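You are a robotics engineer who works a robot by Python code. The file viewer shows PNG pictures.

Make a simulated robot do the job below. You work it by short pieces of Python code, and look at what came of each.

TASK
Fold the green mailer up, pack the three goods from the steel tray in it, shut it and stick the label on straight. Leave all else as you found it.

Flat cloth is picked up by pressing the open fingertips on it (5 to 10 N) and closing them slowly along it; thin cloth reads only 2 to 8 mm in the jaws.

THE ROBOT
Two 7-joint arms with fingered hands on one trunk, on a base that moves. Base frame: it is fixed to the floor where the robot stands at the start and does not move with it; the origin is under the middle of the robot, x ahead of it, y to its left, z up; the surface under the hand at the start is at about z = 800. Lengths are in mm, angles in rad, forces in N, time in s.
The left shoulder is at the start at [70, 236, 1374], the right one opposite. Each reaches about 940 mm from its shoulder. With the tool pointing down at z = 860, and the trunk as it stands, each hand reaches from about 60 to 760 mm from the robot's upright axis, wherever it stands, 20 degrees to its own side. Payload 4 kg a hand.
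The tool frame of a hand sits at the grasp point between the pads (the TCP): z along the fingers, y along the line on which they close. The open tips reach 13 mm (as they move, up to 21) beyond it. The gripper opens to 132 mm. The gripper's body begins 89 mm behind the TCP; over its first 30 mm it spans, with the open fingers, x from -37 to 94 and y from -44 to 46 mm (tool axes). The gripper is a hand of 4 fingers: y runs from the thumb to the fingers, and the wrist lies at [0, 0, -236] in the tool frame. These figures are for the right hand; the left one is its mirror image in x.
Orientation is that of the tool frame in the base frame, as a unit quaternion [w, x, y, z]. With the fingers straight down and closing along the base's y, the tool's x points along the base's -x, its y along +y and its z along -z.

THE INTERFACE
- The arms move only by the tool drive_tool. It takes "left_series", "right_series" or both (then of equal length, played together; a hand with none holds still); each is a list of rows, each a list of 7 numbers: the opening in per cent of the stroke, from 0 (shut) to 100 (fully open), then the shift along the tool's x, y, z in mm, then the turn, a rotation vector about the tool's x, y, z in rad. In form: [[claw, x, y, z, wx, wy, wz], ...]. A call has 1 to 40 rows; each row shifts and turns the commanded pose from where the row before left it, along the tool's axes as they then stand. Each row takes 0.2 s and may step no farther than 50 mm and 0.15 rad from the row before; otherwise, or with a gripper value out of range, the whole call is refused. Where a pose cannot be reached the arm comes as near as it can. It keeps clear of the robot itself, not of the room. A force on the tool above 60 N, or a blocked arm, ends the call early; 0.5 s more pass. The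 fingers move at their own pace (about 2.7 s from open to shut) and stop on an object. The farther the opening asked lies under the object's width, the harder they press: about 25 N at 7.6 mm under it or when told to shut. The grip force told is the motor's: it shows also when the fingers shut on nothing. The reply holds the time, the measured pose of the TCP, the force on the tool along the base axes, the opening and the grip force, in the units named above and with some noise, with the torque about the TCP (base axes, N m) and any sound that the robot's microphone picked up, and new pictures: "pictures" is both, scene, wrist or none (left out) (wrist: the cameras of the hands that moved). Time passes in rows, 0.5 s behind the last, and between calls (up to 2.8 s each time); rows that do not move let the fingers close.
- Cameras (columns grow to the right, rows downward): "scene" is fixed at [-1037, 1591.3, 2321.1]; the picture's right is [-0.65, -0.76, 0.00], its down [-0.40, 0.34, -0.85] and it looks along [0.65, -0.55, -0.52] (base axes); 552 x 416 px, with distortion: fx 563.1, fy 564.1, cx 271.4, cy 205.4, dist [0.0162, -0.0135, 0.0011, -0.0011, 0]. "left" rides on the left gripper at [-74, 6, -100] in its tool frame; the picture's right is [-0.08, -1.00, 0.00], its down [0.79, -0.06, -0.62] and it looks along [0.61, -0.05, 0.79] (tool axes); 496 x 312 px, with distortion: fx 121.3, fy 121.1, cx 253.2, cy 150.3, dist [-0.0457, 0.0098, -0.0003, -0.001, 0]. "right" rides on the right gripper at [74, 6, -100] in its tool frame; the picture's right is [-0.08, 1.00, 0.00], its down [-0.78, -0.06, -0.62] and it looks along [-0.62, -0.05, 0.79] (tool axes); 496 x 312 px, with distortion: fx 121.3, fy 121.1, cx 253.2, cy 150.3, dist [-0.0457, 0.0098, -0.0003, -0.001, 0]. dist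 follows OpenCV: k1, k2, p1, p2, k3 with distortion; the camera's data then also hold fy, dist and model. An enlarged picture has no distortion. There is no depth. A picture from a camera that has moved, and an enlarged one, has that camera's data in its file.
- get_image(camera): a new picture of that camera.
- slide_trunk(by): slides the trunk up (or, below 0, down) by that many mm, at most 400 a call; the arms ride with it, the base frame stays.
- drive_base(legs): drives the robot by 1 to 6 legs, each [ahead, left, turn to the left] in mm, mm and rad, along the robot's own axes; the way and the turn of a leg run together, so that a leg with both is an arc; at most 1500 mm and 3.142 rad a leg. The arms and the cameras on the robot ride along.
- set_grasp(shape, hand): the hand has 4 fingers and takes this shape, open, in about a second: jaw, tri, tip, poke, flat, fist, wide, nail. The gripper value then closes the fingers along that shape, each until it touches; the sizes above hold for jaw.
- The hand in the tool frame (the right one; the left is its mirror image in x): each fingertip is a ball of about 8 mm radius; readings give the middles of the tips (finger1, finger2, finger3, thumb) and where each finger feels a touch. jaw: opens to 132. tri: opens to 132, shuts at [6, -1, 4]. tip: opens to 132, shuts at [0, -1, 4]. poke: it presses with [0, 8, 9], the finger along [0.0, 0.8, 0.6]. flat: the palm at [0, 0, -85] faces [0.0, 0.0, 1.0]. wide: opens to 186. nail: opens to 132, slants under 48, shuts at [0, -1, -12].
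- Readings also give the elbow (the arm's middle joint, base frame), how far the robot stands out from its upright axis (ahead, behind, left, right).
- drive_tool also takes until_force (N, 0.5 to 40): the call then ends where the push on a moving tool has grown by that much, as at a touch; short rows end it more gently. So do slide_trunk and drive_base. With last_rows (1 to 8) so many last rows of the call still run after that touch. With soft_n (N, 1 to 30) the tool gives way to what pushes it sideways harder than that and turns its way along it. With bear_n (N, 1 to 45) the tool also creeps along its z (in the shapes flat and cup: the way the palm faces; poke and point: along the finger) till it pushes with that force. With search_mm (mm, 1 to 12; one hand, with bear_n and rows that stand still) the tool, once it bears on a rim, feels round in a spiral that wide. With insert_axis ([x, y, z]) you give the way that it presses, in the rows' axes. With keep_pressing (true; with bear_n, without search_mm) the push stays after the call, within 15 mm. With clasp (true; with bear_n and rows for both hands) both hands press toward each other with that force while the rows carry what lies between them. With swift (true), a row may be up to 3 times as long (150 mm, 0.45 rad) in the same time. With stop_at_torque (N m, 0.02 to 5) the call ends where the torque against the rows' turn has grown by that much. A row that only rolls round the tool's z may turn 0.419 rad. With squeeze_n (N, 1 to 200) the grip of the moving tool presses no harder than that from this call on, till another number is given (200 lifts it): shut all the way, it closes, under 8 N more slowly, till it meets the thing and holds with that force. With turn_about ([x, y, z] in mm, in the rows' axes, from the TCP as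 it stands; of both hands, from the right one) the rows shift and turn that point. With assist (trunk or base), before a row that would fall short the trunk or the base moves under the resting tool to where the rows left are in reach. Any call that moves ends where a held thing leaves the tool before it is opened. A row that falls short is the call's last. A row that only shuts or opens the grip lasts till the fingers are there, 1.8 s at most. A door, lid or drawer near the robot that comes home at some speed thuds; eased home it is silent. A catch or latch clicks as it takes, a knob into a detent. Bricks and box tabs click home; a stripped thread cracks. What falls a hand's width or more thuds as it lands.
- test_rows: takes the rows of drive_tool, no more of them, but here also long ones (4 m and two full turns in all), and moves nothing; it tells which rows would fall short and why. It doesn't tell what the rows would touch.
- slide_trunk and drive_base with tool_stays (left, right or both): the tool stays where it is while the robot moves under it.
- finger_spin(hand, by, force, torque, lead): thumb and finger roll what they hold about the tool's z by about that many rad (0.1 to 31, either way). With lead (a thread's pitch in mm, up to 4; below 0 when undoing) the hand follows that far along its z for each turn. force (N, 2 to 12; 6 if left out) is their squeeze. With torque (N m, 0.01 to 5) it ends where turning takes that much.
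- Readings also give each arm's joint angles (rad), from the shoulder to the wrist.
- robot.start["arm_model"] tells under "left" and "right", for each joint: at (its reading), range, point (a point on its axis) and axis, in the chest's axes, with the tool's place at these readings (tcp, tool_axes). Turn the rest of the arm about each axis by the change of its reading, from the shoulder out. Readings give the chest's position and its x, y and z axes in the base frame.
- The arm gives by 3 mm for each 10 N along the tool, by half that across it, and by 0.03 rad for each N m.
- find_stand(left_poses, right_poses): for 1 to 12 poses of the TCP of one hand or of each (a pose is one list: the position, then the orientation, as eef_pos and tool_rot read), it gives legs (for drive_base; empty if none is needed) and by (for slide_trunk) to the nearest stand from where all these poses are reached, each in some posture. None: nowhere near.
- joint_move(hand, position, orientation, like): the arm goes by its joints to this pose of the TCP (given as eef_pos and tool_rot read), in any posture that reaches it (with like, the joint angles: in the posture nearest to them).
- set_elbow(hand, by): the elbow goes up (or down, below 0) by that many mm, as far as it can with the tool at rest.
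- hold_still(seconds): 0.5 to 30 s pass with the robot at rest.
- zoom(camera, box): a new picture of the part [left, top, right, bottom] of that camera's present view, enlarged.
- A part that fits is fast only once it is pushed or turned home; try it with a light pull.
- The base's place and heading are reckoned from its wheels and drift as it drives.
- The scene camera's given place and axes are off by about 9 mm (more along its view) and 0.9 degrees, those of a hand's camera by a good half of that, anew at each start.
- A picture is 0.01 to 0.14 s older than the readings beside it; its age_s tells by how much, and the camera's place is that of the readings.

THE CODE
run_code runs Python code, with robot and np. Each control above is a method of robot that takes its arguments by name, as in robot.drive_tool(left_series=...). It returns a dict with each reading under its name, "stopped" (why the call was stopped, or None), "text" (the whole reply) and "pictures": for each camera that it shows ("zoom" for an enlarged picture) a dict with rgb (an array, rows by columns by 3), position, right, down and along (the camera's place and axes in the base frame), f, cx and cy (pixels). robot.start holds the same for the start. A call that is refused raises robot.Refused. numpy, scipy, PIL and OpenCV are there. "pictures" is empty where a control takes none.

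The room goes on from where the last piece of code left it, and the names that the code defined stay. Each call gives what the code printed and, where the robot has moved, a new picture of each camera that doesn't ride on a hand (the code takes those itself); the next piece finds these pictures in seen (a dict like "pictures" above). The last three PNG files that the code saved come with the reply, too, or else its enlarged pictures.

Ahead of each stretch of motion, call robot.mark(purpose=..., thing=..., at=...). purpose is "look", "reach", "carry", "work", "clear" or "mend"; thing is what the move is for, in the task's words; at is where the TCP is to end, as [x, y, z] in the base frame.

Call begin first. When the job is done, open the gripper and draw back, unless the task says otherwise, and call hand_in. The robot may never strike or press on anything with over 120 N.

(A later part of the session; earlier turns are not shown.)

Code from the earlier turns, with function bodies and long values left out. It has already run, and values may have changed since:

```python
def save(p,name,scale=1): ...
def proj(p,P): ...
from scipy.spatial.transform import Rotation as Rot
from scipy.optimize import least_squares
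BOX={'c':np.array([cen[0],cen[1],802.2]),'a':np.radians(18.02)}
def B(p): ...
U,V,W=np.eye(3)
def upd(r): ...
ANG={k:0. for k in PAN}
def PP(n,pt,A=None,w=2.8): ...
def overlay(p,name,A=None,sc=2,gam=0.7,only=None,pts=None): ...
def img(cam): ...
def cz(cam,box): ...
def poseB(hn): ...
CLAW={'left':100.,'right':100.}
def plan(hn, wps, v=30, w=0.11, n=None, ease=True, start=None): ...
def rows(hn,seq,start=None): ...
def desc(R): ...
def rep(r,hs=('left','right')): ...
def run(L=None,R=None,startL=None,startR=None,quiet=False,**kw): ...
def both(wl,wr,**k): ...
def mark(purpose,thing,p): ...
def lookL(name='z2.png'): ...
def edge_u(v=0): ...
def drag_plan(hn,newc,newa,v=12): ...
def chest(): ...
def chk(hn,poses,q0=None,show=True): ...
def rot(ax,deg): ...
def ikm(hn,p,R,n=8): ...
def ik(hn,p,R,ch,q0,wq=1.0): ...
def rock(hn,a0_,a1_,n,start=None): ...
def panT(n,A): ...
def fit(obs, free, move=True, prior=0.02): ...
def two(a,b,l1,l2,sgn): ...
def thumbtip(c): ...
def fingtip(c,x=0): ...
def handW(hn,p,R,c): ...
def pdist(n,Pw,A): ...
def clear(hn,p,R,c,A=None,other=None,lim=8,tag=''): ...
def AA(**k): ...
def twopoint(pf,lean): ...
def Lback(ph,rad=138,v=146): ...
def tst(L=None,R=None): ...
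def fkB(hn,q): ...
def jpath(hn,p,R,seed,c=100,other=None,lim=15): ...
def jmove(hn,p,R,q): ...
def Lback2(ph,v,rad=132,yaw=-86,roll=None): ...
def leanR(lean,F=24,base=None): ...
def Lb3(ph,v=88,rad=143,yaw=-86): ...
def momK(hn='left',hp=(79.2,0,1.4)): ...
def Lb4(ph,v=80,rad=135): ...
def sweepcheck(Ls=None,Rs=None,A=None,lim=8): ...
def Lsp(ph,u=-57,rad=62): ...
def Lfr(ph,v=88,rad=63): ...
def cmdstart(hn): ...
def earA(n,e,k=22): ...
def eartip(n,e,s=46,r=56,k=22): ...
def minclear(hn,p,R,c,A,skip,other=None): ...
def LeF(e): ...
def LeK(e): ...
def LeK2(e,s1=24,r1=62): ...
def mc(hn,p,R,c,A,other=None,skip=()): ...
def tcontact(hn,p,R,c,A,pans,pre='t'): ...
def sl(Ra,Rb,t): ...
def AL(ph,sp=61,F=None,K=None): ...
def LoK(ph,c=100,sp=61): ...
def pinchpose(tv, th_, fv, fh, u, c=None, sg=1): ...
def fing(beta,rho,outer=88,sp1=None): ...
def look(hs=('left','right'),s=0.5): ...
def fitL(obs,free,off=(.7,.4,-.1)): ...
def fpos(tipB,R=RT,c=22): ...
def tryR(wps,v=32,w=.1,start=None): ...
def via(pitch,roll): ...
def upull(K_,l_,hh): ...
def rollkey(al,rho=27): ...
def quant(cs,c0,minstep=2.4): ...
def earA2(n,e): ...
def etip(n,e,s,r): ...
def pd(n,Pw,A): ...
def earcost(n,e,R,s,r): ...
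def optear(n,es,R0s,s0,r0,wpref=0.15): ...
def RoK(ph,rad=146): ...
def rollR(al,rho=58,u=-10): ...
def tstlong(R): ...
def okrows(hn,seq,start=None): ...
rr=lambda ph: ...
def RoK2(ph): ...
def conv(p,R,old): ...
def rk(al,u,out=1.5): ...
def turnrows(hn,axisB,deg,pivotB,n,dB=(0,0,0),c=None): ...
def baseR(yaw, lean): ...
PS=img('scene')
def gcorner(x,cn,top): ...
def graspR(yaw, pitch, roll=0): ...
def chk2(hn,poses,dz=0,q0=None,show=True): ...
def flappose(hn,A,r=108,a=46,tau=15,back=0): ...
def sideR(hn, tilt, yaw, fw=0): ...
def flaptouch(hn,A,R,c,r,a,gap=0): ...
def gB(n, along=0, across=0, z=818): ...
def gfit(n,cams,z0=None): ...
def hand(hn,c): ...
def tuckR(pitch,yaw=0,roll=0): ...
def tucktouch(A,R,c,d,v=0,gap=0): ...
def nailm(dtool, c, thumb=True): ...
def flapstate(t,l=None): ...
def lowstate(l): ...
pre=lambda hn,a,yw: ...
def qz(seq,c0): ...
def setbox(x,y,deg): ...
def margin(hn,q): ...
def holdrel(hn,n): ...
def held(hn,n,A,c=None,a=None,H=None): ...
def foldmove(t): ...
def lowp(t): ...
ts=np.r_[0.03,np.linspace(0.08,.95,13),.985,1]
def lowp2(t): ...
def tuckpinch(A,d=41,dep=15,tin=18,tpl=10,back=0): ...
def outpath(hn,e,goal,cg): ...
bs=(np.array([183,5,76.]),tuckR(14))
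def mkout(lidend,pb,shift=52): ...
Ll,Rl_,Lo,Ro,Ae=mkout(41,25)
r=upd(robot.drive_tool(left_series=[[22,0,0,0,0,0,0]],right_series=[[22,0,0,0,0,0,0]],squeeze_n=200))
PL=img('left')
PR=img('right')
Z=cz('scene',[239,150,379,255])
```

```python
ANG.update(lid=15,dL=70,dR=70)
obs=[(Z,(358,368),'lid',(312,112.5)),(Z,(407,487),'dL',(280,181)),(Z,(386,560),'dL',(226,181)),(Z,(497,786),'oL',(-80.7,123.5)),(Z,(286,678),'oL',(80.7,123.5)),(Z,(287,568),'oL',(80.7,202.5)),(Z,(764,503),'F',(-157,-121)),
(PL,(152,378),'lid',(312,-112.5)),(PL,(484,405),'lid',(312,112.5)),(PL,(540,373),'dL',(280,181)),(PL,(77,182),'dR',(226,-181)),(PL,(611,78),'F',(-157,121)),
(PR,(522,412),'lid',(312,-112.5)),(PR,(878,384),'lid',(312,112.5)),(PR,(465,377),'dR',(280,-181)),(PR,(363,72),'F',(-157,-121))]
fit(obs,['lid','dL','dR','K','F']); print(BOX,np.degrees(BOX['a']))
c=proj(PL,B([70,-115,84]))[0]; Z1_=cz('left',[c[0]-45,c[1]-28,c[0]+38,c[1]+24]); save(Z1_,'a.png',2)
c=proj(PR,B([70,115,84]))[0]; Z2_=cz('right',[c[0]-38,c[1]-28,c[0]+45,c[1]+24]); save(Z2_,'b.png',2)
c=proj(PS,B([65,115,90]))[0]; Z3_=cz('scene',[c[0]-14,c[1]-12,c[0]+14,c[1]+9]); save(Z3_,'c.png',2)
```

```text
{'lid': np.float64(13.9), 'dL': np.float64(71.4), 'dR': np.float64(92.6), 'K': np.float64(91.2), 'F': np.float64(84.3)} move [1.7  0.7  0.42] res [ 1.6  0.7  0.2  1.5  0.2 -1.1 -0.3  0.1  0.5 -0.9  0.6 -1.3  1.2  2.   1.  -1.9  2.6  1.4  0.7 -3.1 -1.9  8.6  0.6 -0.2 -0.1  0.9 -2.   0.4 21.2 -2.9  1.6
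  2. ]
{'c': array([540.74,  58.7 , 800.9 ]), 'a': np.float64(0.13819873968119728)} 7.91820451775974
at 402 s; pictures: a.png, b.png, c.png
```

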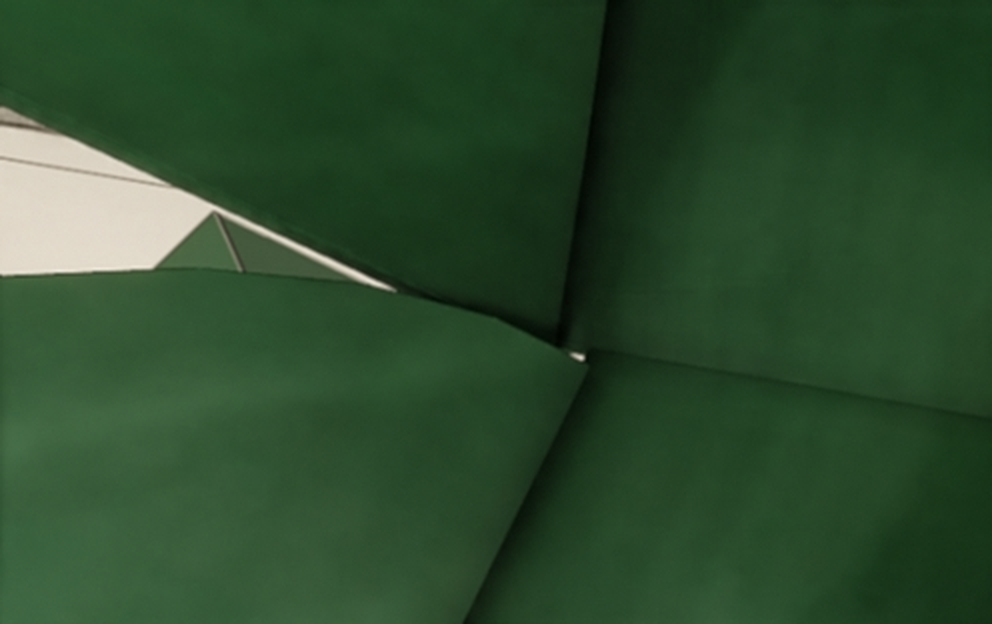

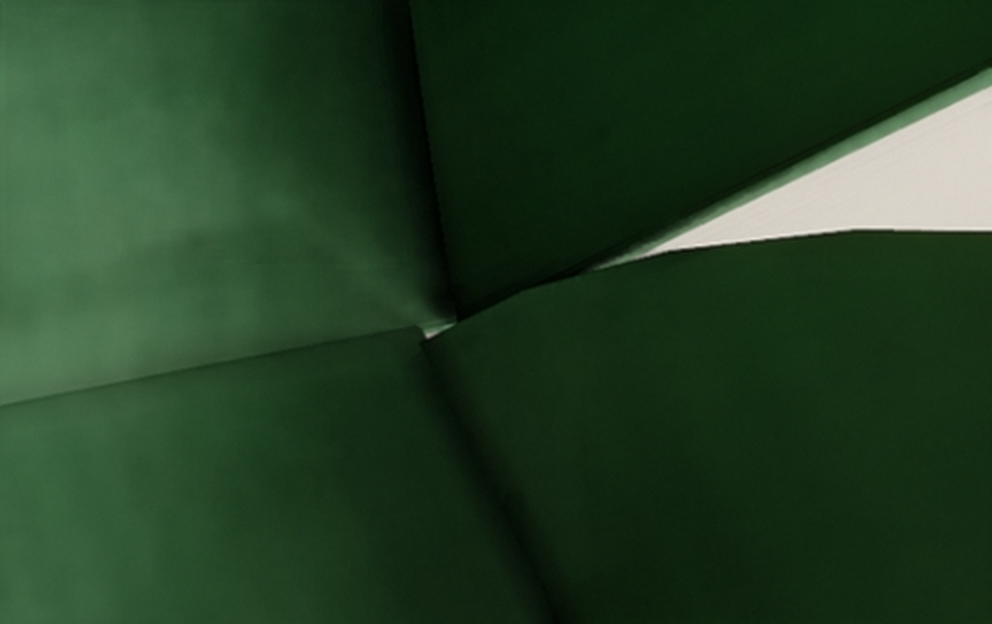

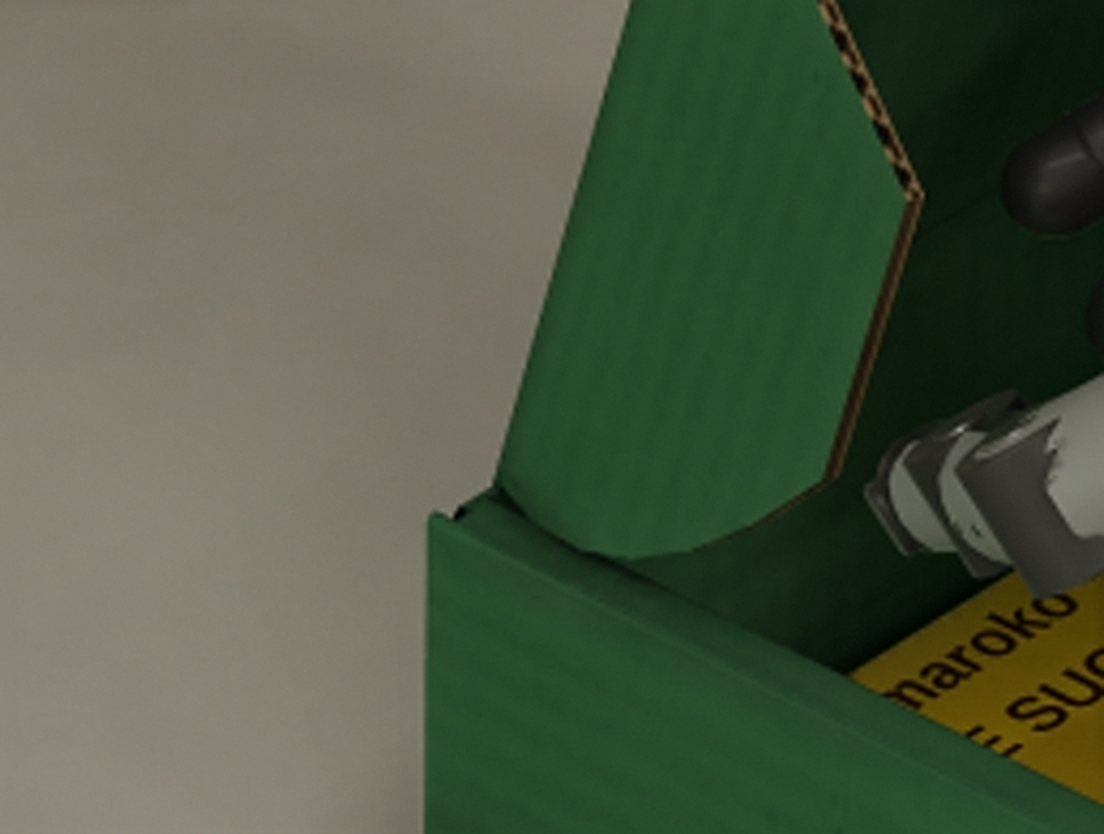

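```python
ANG.update(dR=72,dL=71.5,K=90,lid=15,F=84.5)
gT=tuckpinch(ANG,back=42); lw=(np.array([-25,215,205.]),tuckR(18,roll=-15))
def mkout2(pb=22,bk=22):
    w={}
    for hn in ('left','right'):
        sg=1 if hn=='left' else -1; p,R=poseB(hn); z=R[:,2]; p2=p-z*bk+[-6,0,0]
        w[hn]=[(p2,rot(V,pb*.45)@R,22),(p2+[-8,sg*35,12],rot(V,pb)@R,26)]
    w['right']+=[(np.array([-35,-200,205.]),sl(w['right'][-1][1],gT[1],.5),38),(*gT,50)]
    w['left']+=[(np.array([-45,190,190.]),sl(w['left'][-1][1],lw[1],.5),60),(*lw,100)]
    Lo,Ro=both(w['left'],w['right'],v=32,w=.125); return qz(Lo,22),qz(Ro,22)
for pb in (18,25,32):
    Lo,Ro=mkout2(pb); print(pb,len(Lo),robot.test_rows(left_series=rows('left',Lo),right_series=rows('right',Ro))['text'].split('left fingertips')[0][:500])
    sweepcheck(Lo,Ro,lim=8)
print(gT[0],desc(gT[1]),desc(lw[1]))
```

```text
18 23 every row is in reach

4 right [ -58. -152.  169.] dR/ftip:7.4
5 right [ -57. -162.  174.] dR/ftip:6.8
25 23 every row is in reach

5 right [ -58. -151.  168.] dR/ftip:7.8
6 right [ -57. -161.  173.] dR/ftip:5.7 dR/f0:6.1
32 23 left hand would fall short: row 17, 18, 19, 20, 21, 22 (row 17: the arm would meet the robot's body; short by 4.0 mm and 0.087 rad; another posture of the arm reaches the last pose; with assist the robot looks for a place from which the rows are in reach)

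7 right [ -56. -161.  173.] dR/f0:4.1 dR/ftip:6.4
8 right [ -54. -171.  177.] dR/f0:7.6
[  40.1  -132.09  278.76] z[-0.25  0.94 -0.24] y[0.93 0.3  0.2 ] z[ 0.3  -0.26 -0.92] y[-0.95  0.   -0.31]
at 402 s; pictures: scene
```

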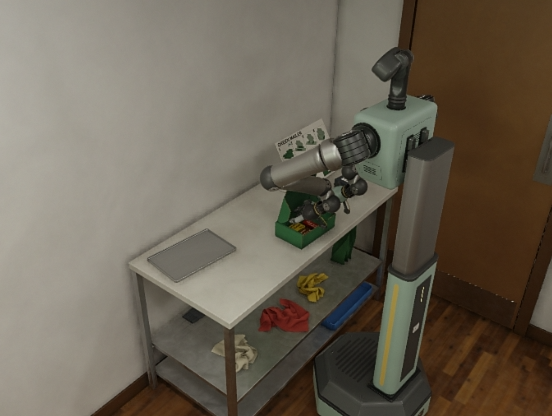

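```python
Lo,Ro=mkout2(20,29); t_=tst(Lo,Ro); print(t_,okrows('left',Lo),okrows('right',Ro)); sweepcheck(Lo,Ro,lim=8)
assert 'every row' in t_
mark('reach','tuck flap of the green mailer',tuckpinch(ANG)[0])
r=run(Lo,Ro)
PL=img('left'); overlay(PL,'a.png',only=['lid','tuck','dL','dR','F','oL','sL'])
PR=img('right'); overlay(PR,'b.png',only=['lid','tuck','dL','dR','F','oR','sR'])
Z=cz('scene',[239,150,379,255]); overlay(Z,'c.png',only=['lid','tuck','dL','dR','F','oL'])
```

```text
every row is in reach (np.float64(23.2), np.float64(0.097)) (np.float64(25.9), np.float64(0.11))
t 407.9 stopped None
  left [-23.4 214.4 202.9] z[ 0.29 -0.26 -0.92] y[-0.95 -0.   -0.3 ] F [-0.9  0.1 -0.1] T [-0.02  0.01  0.01] open 131.9 q [ 1.02  1.14 -1.54  2.19 -0.85 -0.53 -0.81]
  right [  37.9 -133.6  276.7] z[-0.25  0.94 -0.24] y[0.93 0.3  0.19] F [-0.1  0.1 -0.1] T [-0.03  0.03  0.03] open 65.3 q [ 1.04  0.74 -1.41  1.09 -1.21  1.08  1.36]
   left joints allow a turn about the tool's z of : [2.269, -3.84]
   right joints allow a turn about the tool's z of : [1.745, -5.934]
at 408 s; pictures: scene, a.png, b.png, c.png
```

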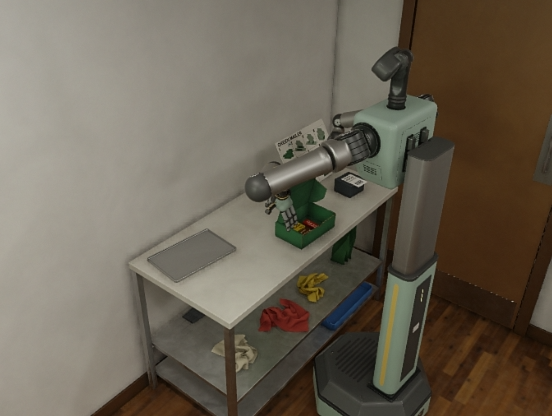

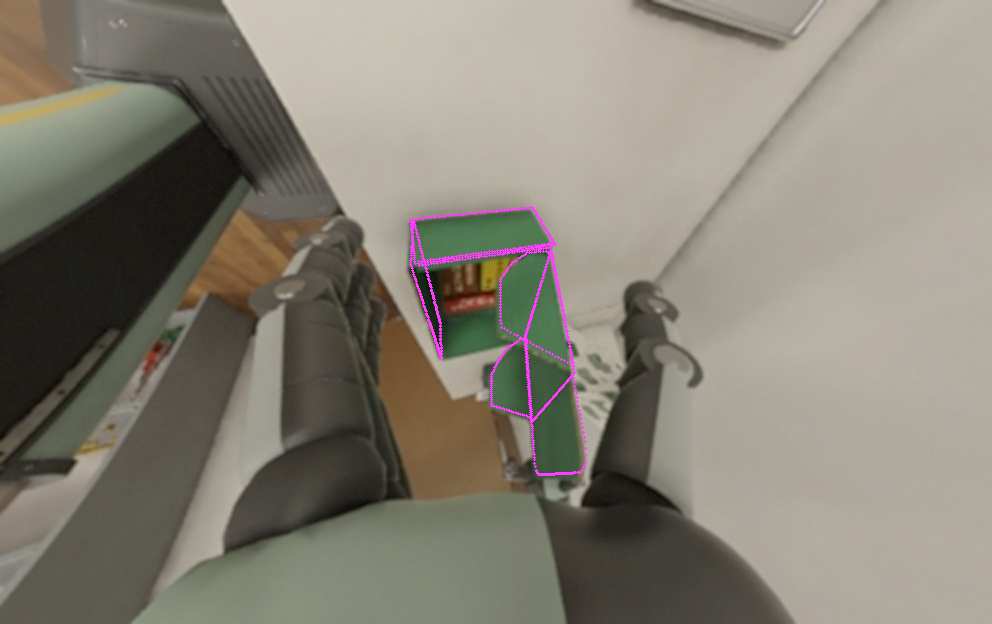

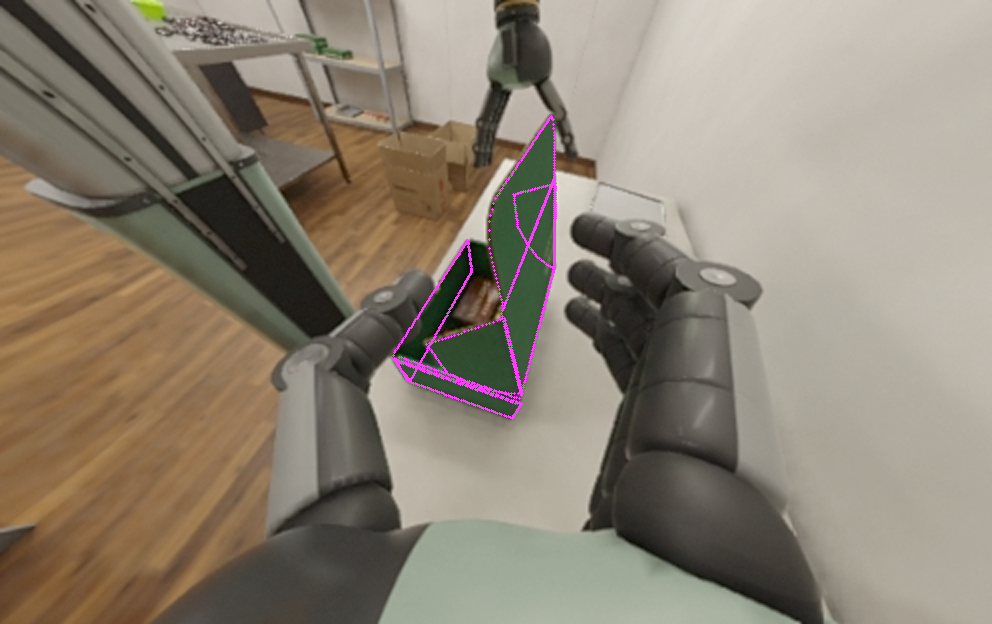

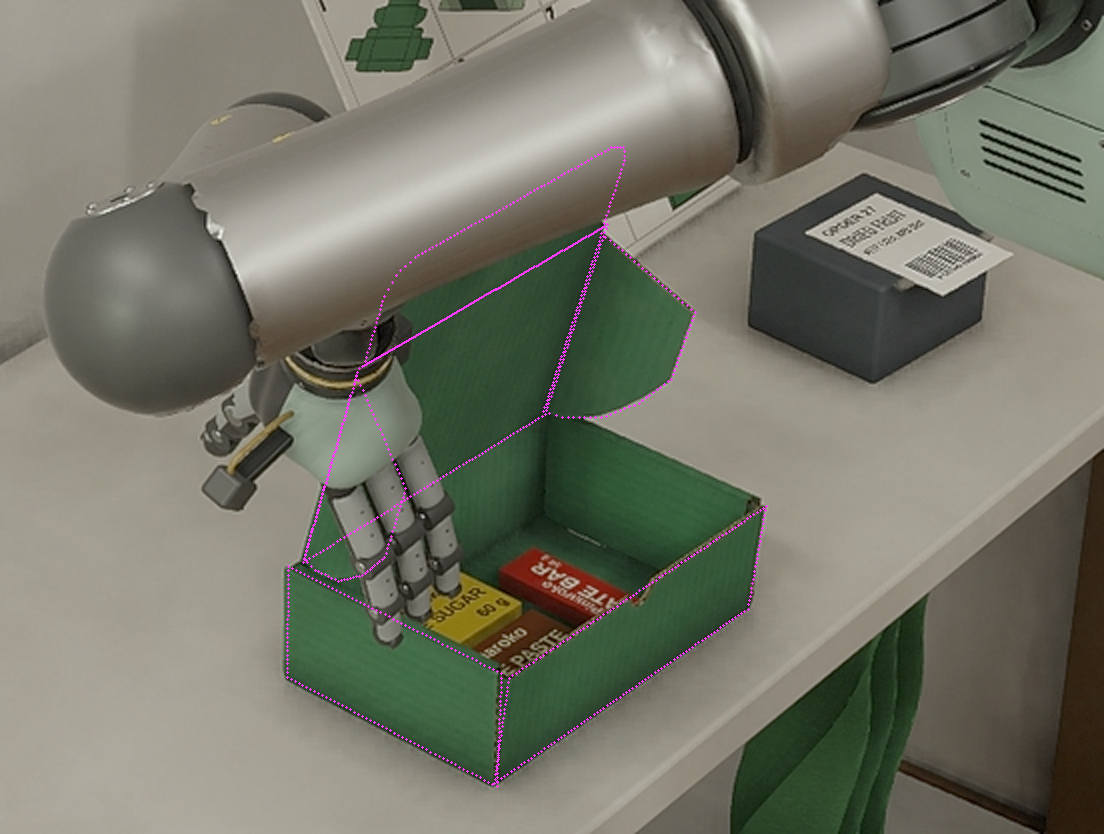

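```python
gP=tuckpinch(ANG,d=41,dep=15)
seq=plan('right',[(*gP,16)],v=12); seq=qz(seq,50)+[(*gP,0)]*3
sweepcheck(Rs=seq[:-3],lim=4)
r=run(R=seq,squeeze_n=20); look(['right'])
PR=img('right'); overlay(PR,'b.png',only=['lid','tuck','dL','dR','F','oR','sR'])
HT=holdrel('right','tuck'); print(HT[0],desc(HT[1]))
for lam,ph in ((60,5),(45,25),(38,55),(36,75),(35,85),(35,90),(35,95)):
    A=AA(lid=90-lam,tuck=ph,dL=88,dR=88); print(lam,ph,mc('right',*held('right','tuck',A,H=HT),A,skip=[('tuck','')]),PP('tuck',(383,0),A).round())
```

```text
t 412.1 stopped None
  left [-23.3 214.8 202.8] z[ 0.29 -0.26 -0.92] y[-0.95 -0.   -0.3 ] F [-0.6 -0.   0.1] T [0.01 0.01 0.  ] open 131.9 q [ 1.02  1.14 -1.54  2.19 -0.85 -0.53 -0.81]
  right [ 29.8 -91.5 270.5] z[-0.25  0.94 -0.23] y[0.94 0.29 0.2 ] F [0.9 1.3 0.4] T [ 0.03  0.02 -0.16] open 2.3 q [ 0.94  0.72 -1.28  1.18 -1.15  0.96  1.45]
   left_mean force : [0.16, 0.01, -0.01]
   right_mean force : [0.05, 1.29, 0.07]
   right_touch : [[23.3, 0.2, 7.4], [-0.1, -0.3, 6.0], [-23.0, 0.2, 5.8], [-0.2, -5.1, 0.2]]
   right joints allow a turn about the tool's z of : [1.745, -5.76]
t 412.6 stopped None
  right [ 29.7 -91.5 270.5] z[-0.25  0.94 -0.23] y[0.94 0.29 0.2 ] F [ 0.4  0.9 -0.5] T [ 0.06 -0.04 -0.11] open 2.3 q [ 0.94  0.72 -1.28  1.18 -1.15  0.96  1.45]
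   left_mean force : [-0.48, -0.29, -0.11]
   right_mean force : [0.45, 1.4, -0.03]
   right_touch : [[22.4, 0.0, 7.5], [-0.2, 0.4, 7.3], [-22.6, -0.2, 5.3], [0.4, -4.5, 0.4]]
right tips [[28.0, -81.1, 291.7], [33.4, -84.9, 271.2], [40.3, -89.1, 249.1], [18.3, -92.1, 267.9]] grip 20.0 meanF [ 0.6  1.3 -0. ]
[354.6  -91.47  -0.21] z[-0.16  0.94  0.3 ] y[-0.05  0.29 -0.95]
60 5 (11.4, ('lid', np.str_('ftip'))) [-40.   0. 271.]
45 25 (11.7, ('lid', np.str_('ftip'))) [-97.   0. 212.]
38 55 (11.0, ('lid', np.str_('ftip'))) [-110.    0.  153.]
36 75 (9.1, ('dR', np.str_('t1'))) [-100.    0.  125.]
35 85 (0.8, ('dR', np.str_('t1'))) [-92.   0. 113.]
35 90 (-3.4, ('dR', np.str_('t1'))) [-87.   0. 109.]
35 95 (-7.7, ('dR', np.str_('t1'))) [-82.   0. 106.]
at 413 s; pictures: scene, b.png
```

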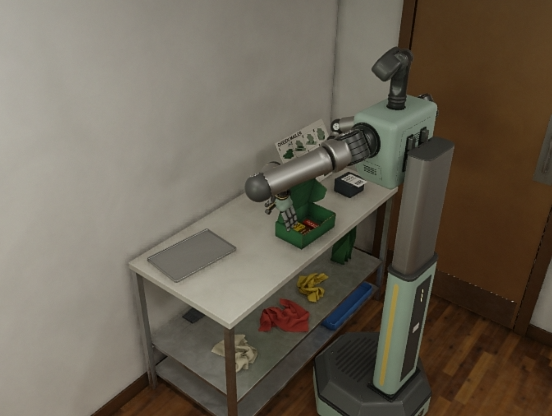

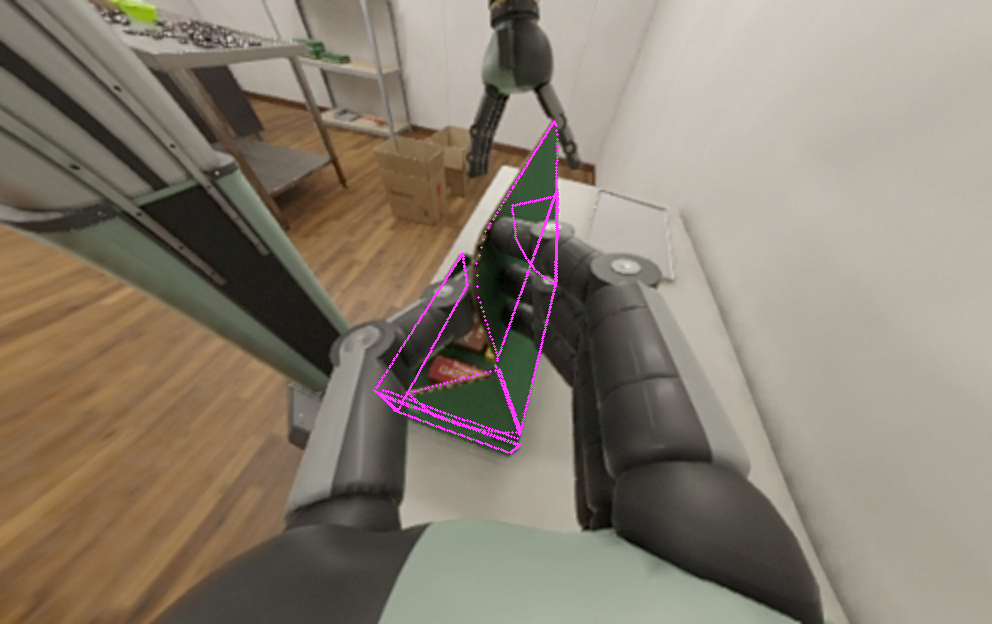

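```python
def tk(lam,ph,dh=0):
    A=AA(lid=90-lam,tuck=ph,dL=87,dR=87); p,R,_=held('right','tuck',A,H=HT); return (p+[0,0,dh],R,0)
seq=[tk(l,f) for l,f in [(74,0),(72,0),(69,1),(66,2),(62,4),(58,7),(55,10),(52,14)]]
allr=seq+[tk(l,f) for l,f in zip(np.linspace(50,35,12),np.linspace(18,83,12))]
print(okrows('right',allr),tst(R=allr))
mark('work','lid and tuck flap of the green mailer',allr[-1][0])
r=run(R=seq,until_force=12); print(r.get('right_touch'))
ANG.update(lid=38,tuck=14,dL=87,dR=87)
PL=img('left'); overlay(PL,'a.png',only=['lid','tuck','dL','dR','F','oL','sL'])
PR=img('right'); overlay(PR,'b.png',only=['lid','tuck','dL','dR','F','oR','sR'])
Z=cz('scene',[239,150,379,255]); overlay(Z,'c.png',only=['lid','tuck','dL','dR','F','oL'])
```

```text
(np.float64(16.0), np.float64(0.127)) every row is in reach
t 415.4 stopped stopped in row 6 (right hand): the force on the tool changed by as much as was asked; the commanded pose now lies on the row's line, as far along as the tool got
  left [-23.9 214.4 203. ] z[ 0.29 -0.26 -0.92] y[-0.95 -0.   -0.3 ] F [ 0.4  0.  -0.6] T [ 0.05 -0.03  0.04] open 131.9 q [ 1.02  1.14 -1.54  2.19 -0.85 -0.53 -0.81]
  right [ -9.1 -91.5 259.9] z[-0.17  0.94 -0.29] y[0.83 0.3  0.47] F [-2.2 -0.7  9.4] T [ 0.15  0.02 -0.12] open 1.9 q [ 0.76  0.87 -1.16  1.48 -0.96  0.79  1.34]
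   right_touch : [[22.8, 1.4, 5.6], [-0.9, 1.3, 7.7], [-23.2, 1.2, 6.1], [0.2, -3.6, 0.3]]
   right joints allow a turn about the tool's z of : [1.92, -5.061]
   stopped in row 6 (right hand) : the force on the tool changed by as much as was asked; the commanded pose now lies on the row's line, as far along as the tool got
[[22.8, 1.4, 5.6], [-0.9, 1.3, 7.7], [-23.2, 1.2, 6.1], [0.2, -3.6, 0.3]]
at 415 s; pictures: scene, a.png, b.png, c.png
```

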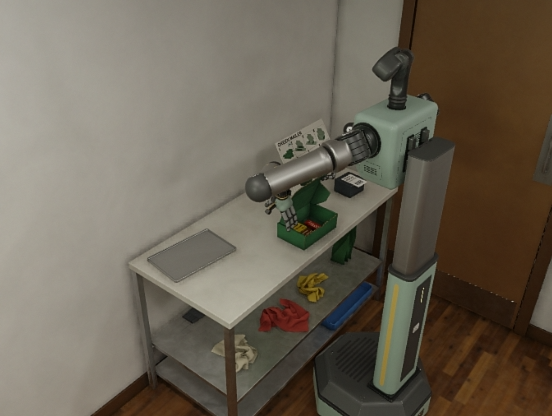

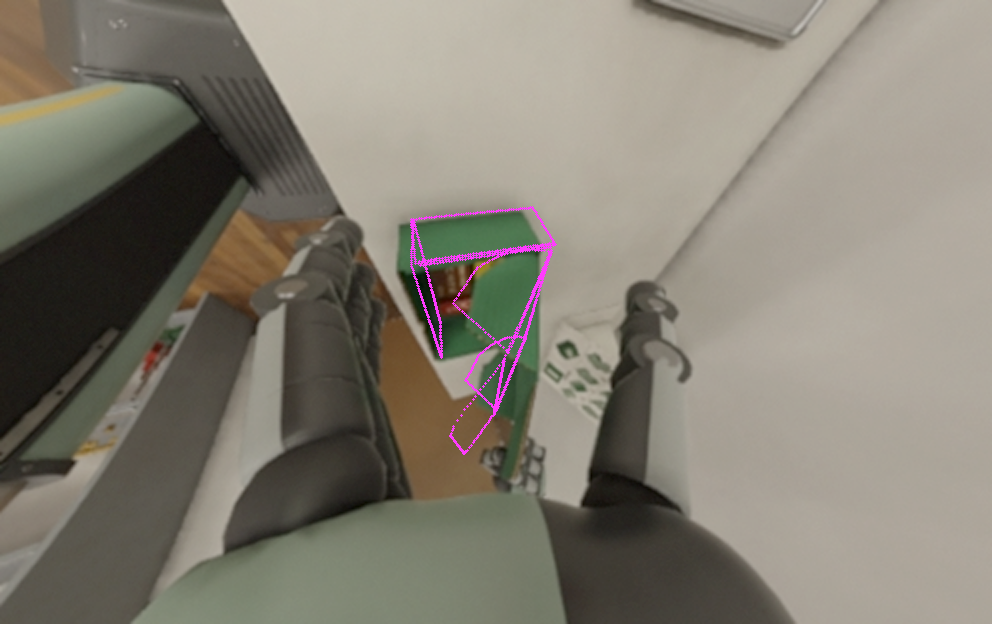

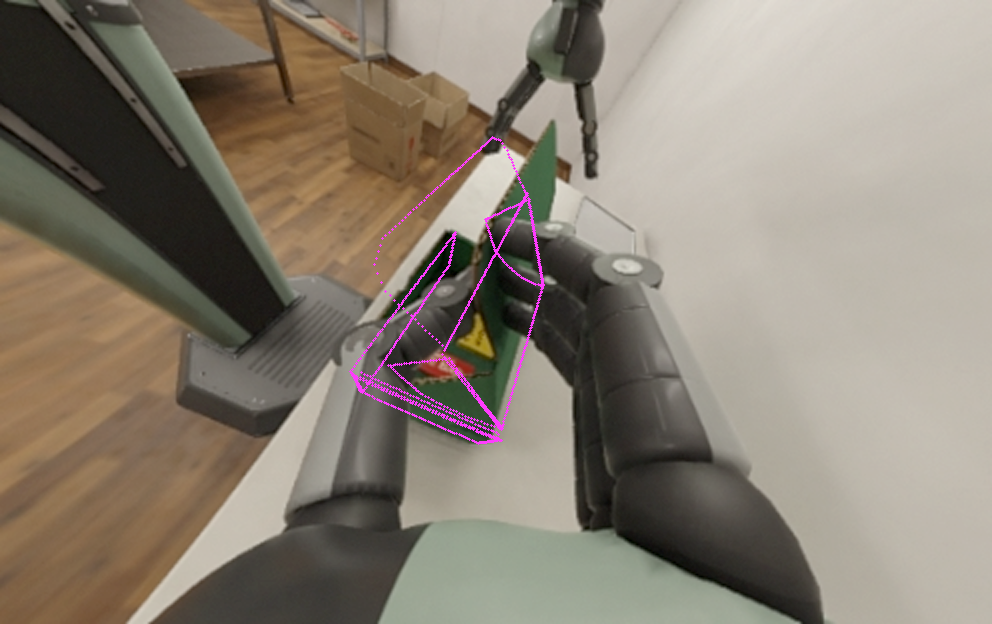

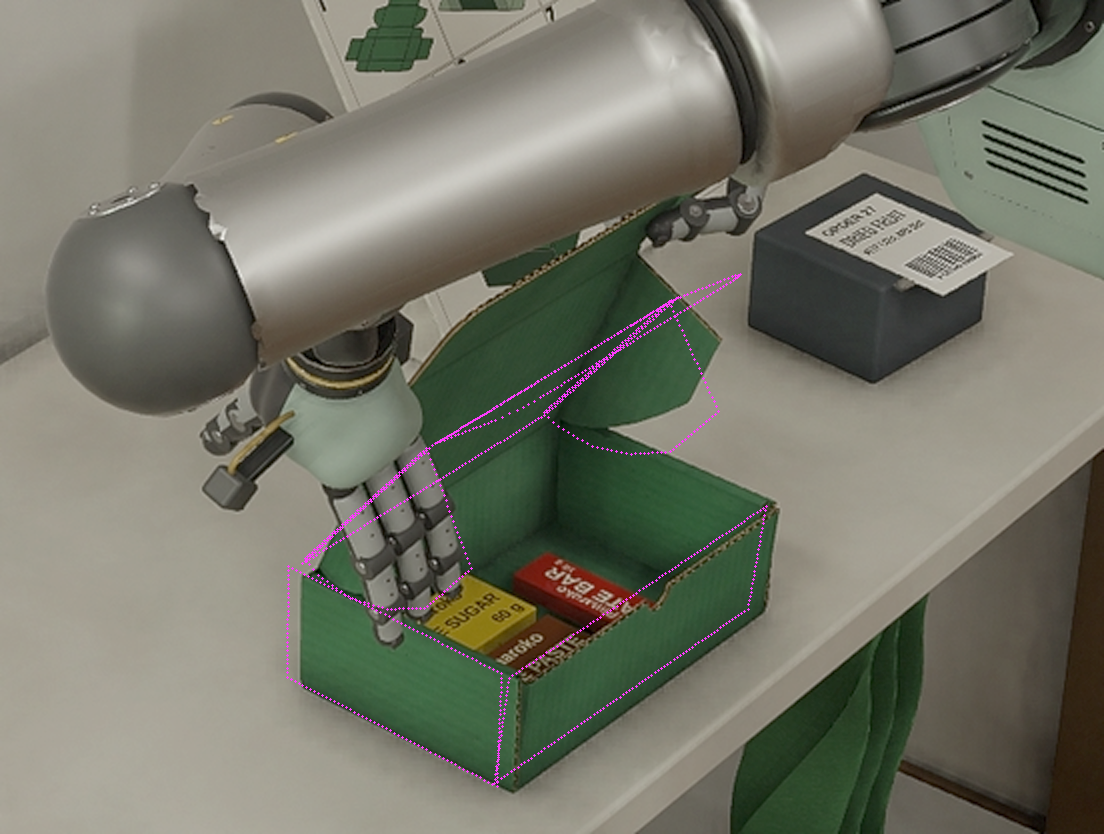

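```python
ANG.update(lid=22,tuck=10,dL=72,dR=72)
obs=[(Z,(513,793),'oL',(-80.7,123.5)),(Z,(301,685),'oL',(80.7,123.5)),(Z,(301,573),'oL',(80.7,202.5)),(Z,(779,507),'F',(-157,-121)),(Z,(720,340),'dR',(280,-181)),(Z,(689,403),'dR',(226,-181)),(Z,(640,252),'lid',(312,-112.5)),
(PR,(492,375),'dR',(305,-112.5)),(PR,(416,381),'dR',(280,-181)),(PR,(555,121),'tuck',(380,95)),(PL,(539,372),'lid',(312,112.5)),(PL,(468,330),'dL',(280,181)),(PL,(400,226),'oL',(-80.7,123.5)),(PL,(523,211),'oL',(80.7,123.5))]
fit(obs,['lid','tuck','dL','dR']); print(BOX,np.degrees(BOX['a']))
print((held('right','tuck',ANG,H=HT)[0]-poseB('right')[0]).round(1))
c=proj(PS,B([60,-115,90]))[0]; Z3_=cz('scene',[c[0]-14,c[1]-12,c[0]+14,c[1]+9]); save(Z3_,'a.png',2)
c=proj(PL,B([55,115,90]))[0]; Z1_=cz('left',[c[0]-32,c[1]-16,c[0]+32,c[1]+24]); save(Z1_,'b.png',2)
c=proj(PR,B([55,-115,90]))[0]; Z2_=cz('right',[c[0]-40,c[1]-30,c[0]+35,c[1]+17]); save(Z2_,'c.png',2)
```

```text
{'lid': np.float64(22.1), 'tuck': np.float64(7.1), 'dL': np.float64(85.2), 'dR': np.float64(74.4)} move [-9.86 -1.55  1.1 ] res [  2.   -0.4   0.7  -0.3   1.6   0.4   0.1   1.   -0.4   1.5  -1.2  -0.4   1.1  -2.7   2.8  -3.5 -14.2   0.5   0.    2.7   0.1   2.3  -0.6  -0.    1.3  -4.5
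   1.7  -4.1]
{'c': array([531.19,  55.8 , 800.9 ]), 'a': np.float64(0.1573626513051773)} 9.016215772775494
[ 2.7 -1.5  0.9]
at 415 s; pictures: a.png, b.png, c.png
```

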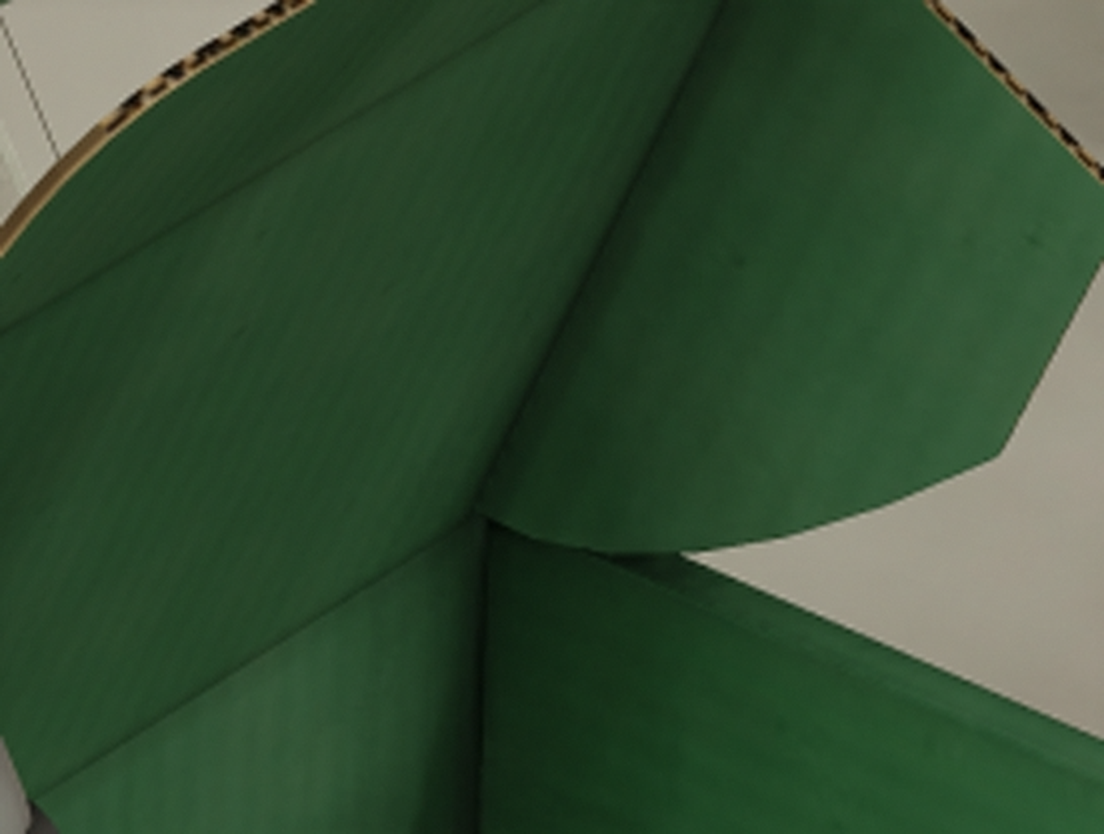

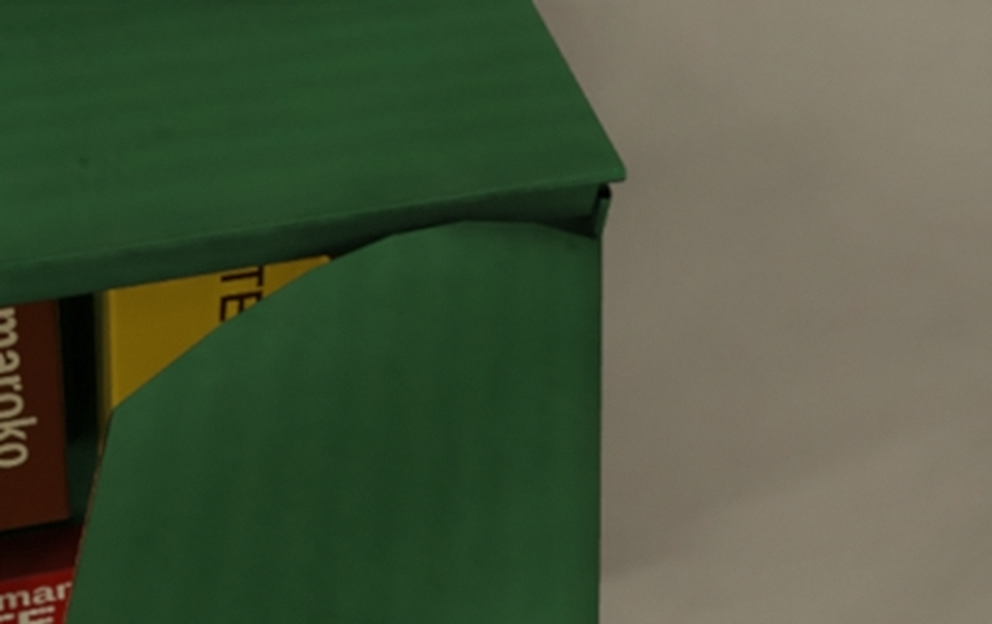

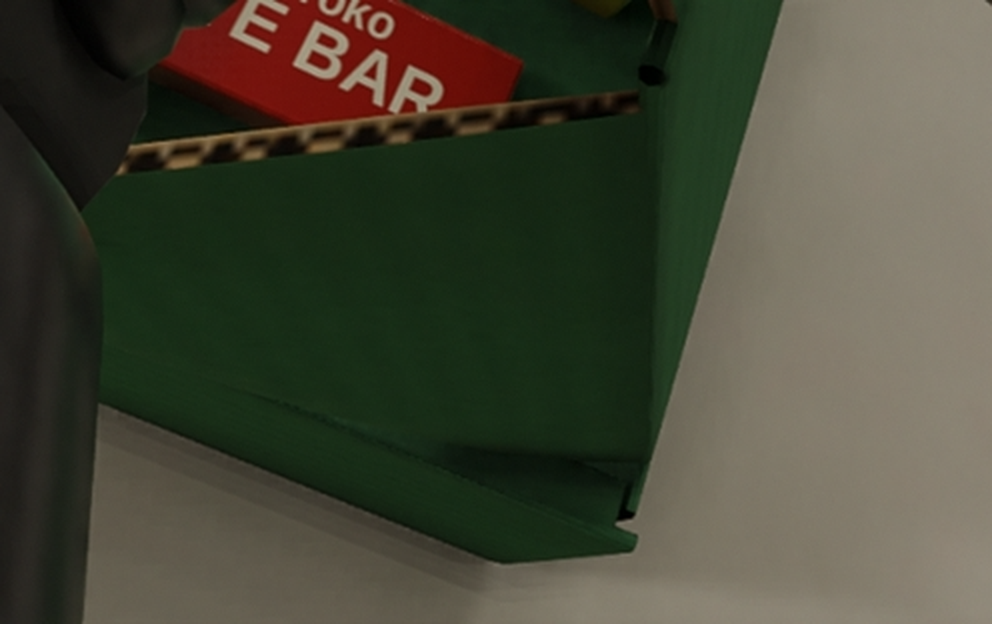

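```python
def solvetk():
    p,R=poseB('right')
    def f(x):
        A=AA(lid=x[0],tuck=x[1]); a,b,_=held('right','tuck',A,H=HT); return np.r_[a-p,100*Rot.from_matrix(b@R.T).as_rotvec()]
    s=least_squares(f,[ANG['lid'],ANG['tuck']]); print(s.x.round(1),s.fun.round(1)); return s.x
solvetk()
def tk(lam,ph,dR=74):
    A=AA(lid=90-lam,tuck=ph,dL=85,dR=dR); p,R,_=held('right','tuck',A,H=HT); return (p,R,0),A
for ph in (60,70,75,80):
    s_,A=tk(71,ph); lt=tucktouch(A,tuckR(5),100,48,v=15)
    print(ph,mc('right',*s_,A,other=lt,skip=[('tuck','')]),s_[0].round(),desc(s_[1]),'| left',lt[0].round(),mc('left',*lt,A,skip=[('tuck','ftip')]))
seq=[tk(l,f)[0] for l,f in zip(np.r_[69,70.5,[71]*10],np.r_[8,11,np.linspace(17,70,9),73])]
print(okrows('right',seq),tst(R=seq))
P_=[tucktouch(AA(lid=90-l,tuck=f),tuckR(pt),100,48,v=15) for l,f,pt in [(71,72,3),(60,72,5),(48,75,10),(36,80,18),(31,100,24),(22,102,24)]]
chk2('left',P_)
```

```text
[22.3 10. ] [ 0.2 -1.5 -0.4 -0.5  0.   1.4]
60 (10.9, ('lid', np.str_('ftip'))) [-13. -91. 235.] z[ 0.1   0.94 -0.32] y[0.23 0.29 0.93] | left [ 57.  15. 256.] (7.9, ('tuck', np.str_('f0')))
70 (10.7, ('lid', np.str_('ftip'))) [-14. -91. 228.] z[ 0.15  0.94 -0.3 ] y[0.07 0.29 0.95] | left [ 54.  15. 248.] (7.8, ('tuck', np.str_('f0')))
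75 (10.0, ('dR', np.str_('t1'))) [-14. -91. 224.] z[ 0.18  0.94 -0.29] y[-0.02  0.29  0.96] | left [ 54.  15. 243.] (7.7, ('tuck', np.str_('f0')))
80 (5.6, ('dR', np.str_('t1'))) [-13. -91. 221.] z[ 0.2   0.94 -0.27] y[-0.1   0.29  0.95] | left [ 53.  15. 239.] (7.5, ('tuck', np.str_('f0')))
(np.float64(6.1), np.float64(0.116)) every row is in reach
   [ 54.  15. 243.] 0.0 [ 1.64  0.14 -1.99  1.59 -1.15  0.01 -0.08] elbow [-21. 267. 669.] wrist [ 42.  15. 479.]
   [ 26.  15. 224.] 0.0 [ 1.63  0.13 -2.04  1.7  -1.11 -0.08  0.02] elbow [-21. 266. 664.] wrist [  6.  15. 459.]
   [  1.  15. 199.] 0.0 [ 1.57  0.12 -2.06  1.79 -1.11 -0.28  0.12] elbow [-22. 262. 641.] wrist [-40.  15. 431.]
   [-18.  15. 172.] 0.0 [ 1.48  0.08 -2.1   1.85 -1.15 -0.54  0.24] elbow [-25. 247. 609.] wrist [-91.  15. 396.]
   [-14.  15. 153.] 0.0 [ 1.39  0.06 -2.1   1.82 -1.18 -0.71  0.25] elbow [-31. 242. 579.] wrist [-110.   15.  368.]
   [-16.  15. 127.] 0.0 [ 1.27  0.1  -2.05  1.75 -1.18 -0.8   0.14] elbow [-41. 256. 541.] wrist [-112.   15.  342.]
at 415 s; pictures: scene
```

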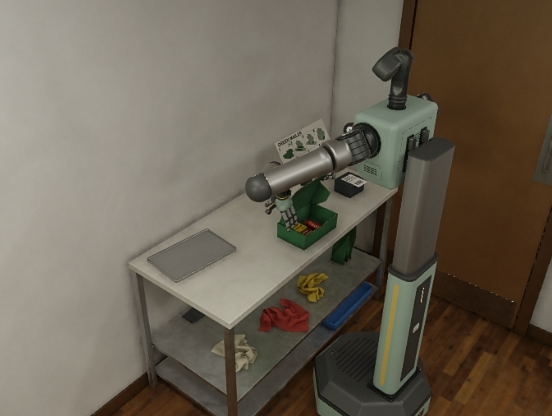

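```python
seq=[tk(l,f)[0] for l,f in zip(np.r_[69,70.5,[71]*11],np.r_[11,14,np.linspace(20,77,10),80])]
s_,A=tk(71,80); lt=tucktouch(A,tuckR(5),100,48,v=15)
Lh=plan('left',[(np.array([35,185,268.]),tuckR(7,roll=-5),100)],n=len(seq))
st=cmdstart('right'); print(st[0]-poseB('right')[0],okrows('right',seq,st),tst(Lh,seq))
mark('work','tuck flap of the green mailer',seq[-1][0])
r=run(Lh,seq,startR=st); print(r.get('right_touch'))
ANG.update(lid=19,tuck=80,dL=83,dR=74); solvetk()
PL=img('left'); overlay(PL,'a.png',only=['lid','tuck','dL','dR','F','oL','sL'])
PR=img('right'); overlay(PR,'b.png',only=['lid','tuck','dL','dR','F','oR','sR'])
Z=cz('scene',[239,150,379,255]); overlay(Z,'c.png',only=['lid','tuck','dL','dR','F','oL'])
```

```text
[ 0.78  0.16 -2.16] (np.float64(4.7), np.float64(0.111)) every row is in reach
t 418.5 stopped None
  left [ 33.8 184.9 267.1] z[ 0.12 -0.09 -0.99] y[-0.99  0.   -0.12] F [-0.2  0.2  0.7] T [-0.03 -0.01 -0.04] open 131.9 q [ 1.44  0.8  -1.66  2.03 -1.32 -0.25 -0.34]
  right [-14.9 -92.  220.3] z[ 0.2   0.94 -0.27] y[-0.09  0.29  0.95] F [-1.9  0.   3.4] T [0.17 0.04 0.08] open 1.2 q [ 0.48  1.05 -1.19  1.74 -0.31  0.57  0.43]
   right_touch : [[22.9, 1.2, 7.1], [-0.4, 0.8, 6.8], [-22.6, 0.2, 7.3], [0.6, -3.6, 0.4]]
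   left joints allow a turn about the tool's z of : [2.618, -3.316]
   right joints allow a turn about the tool's z of : [2.967, -3.665]
[[22.9, 1.2, 7.1], [-0.4, 0.8, 6.8], [-22.6, 0.2, 7.3], [0.6, -3.6, 0.4]]
[19.6 79. ] [-0.1  0.5  0.2 -0.  -0.1 -0.4]
at 419 s; pictures: scene, a.png, b.png, c.png
```

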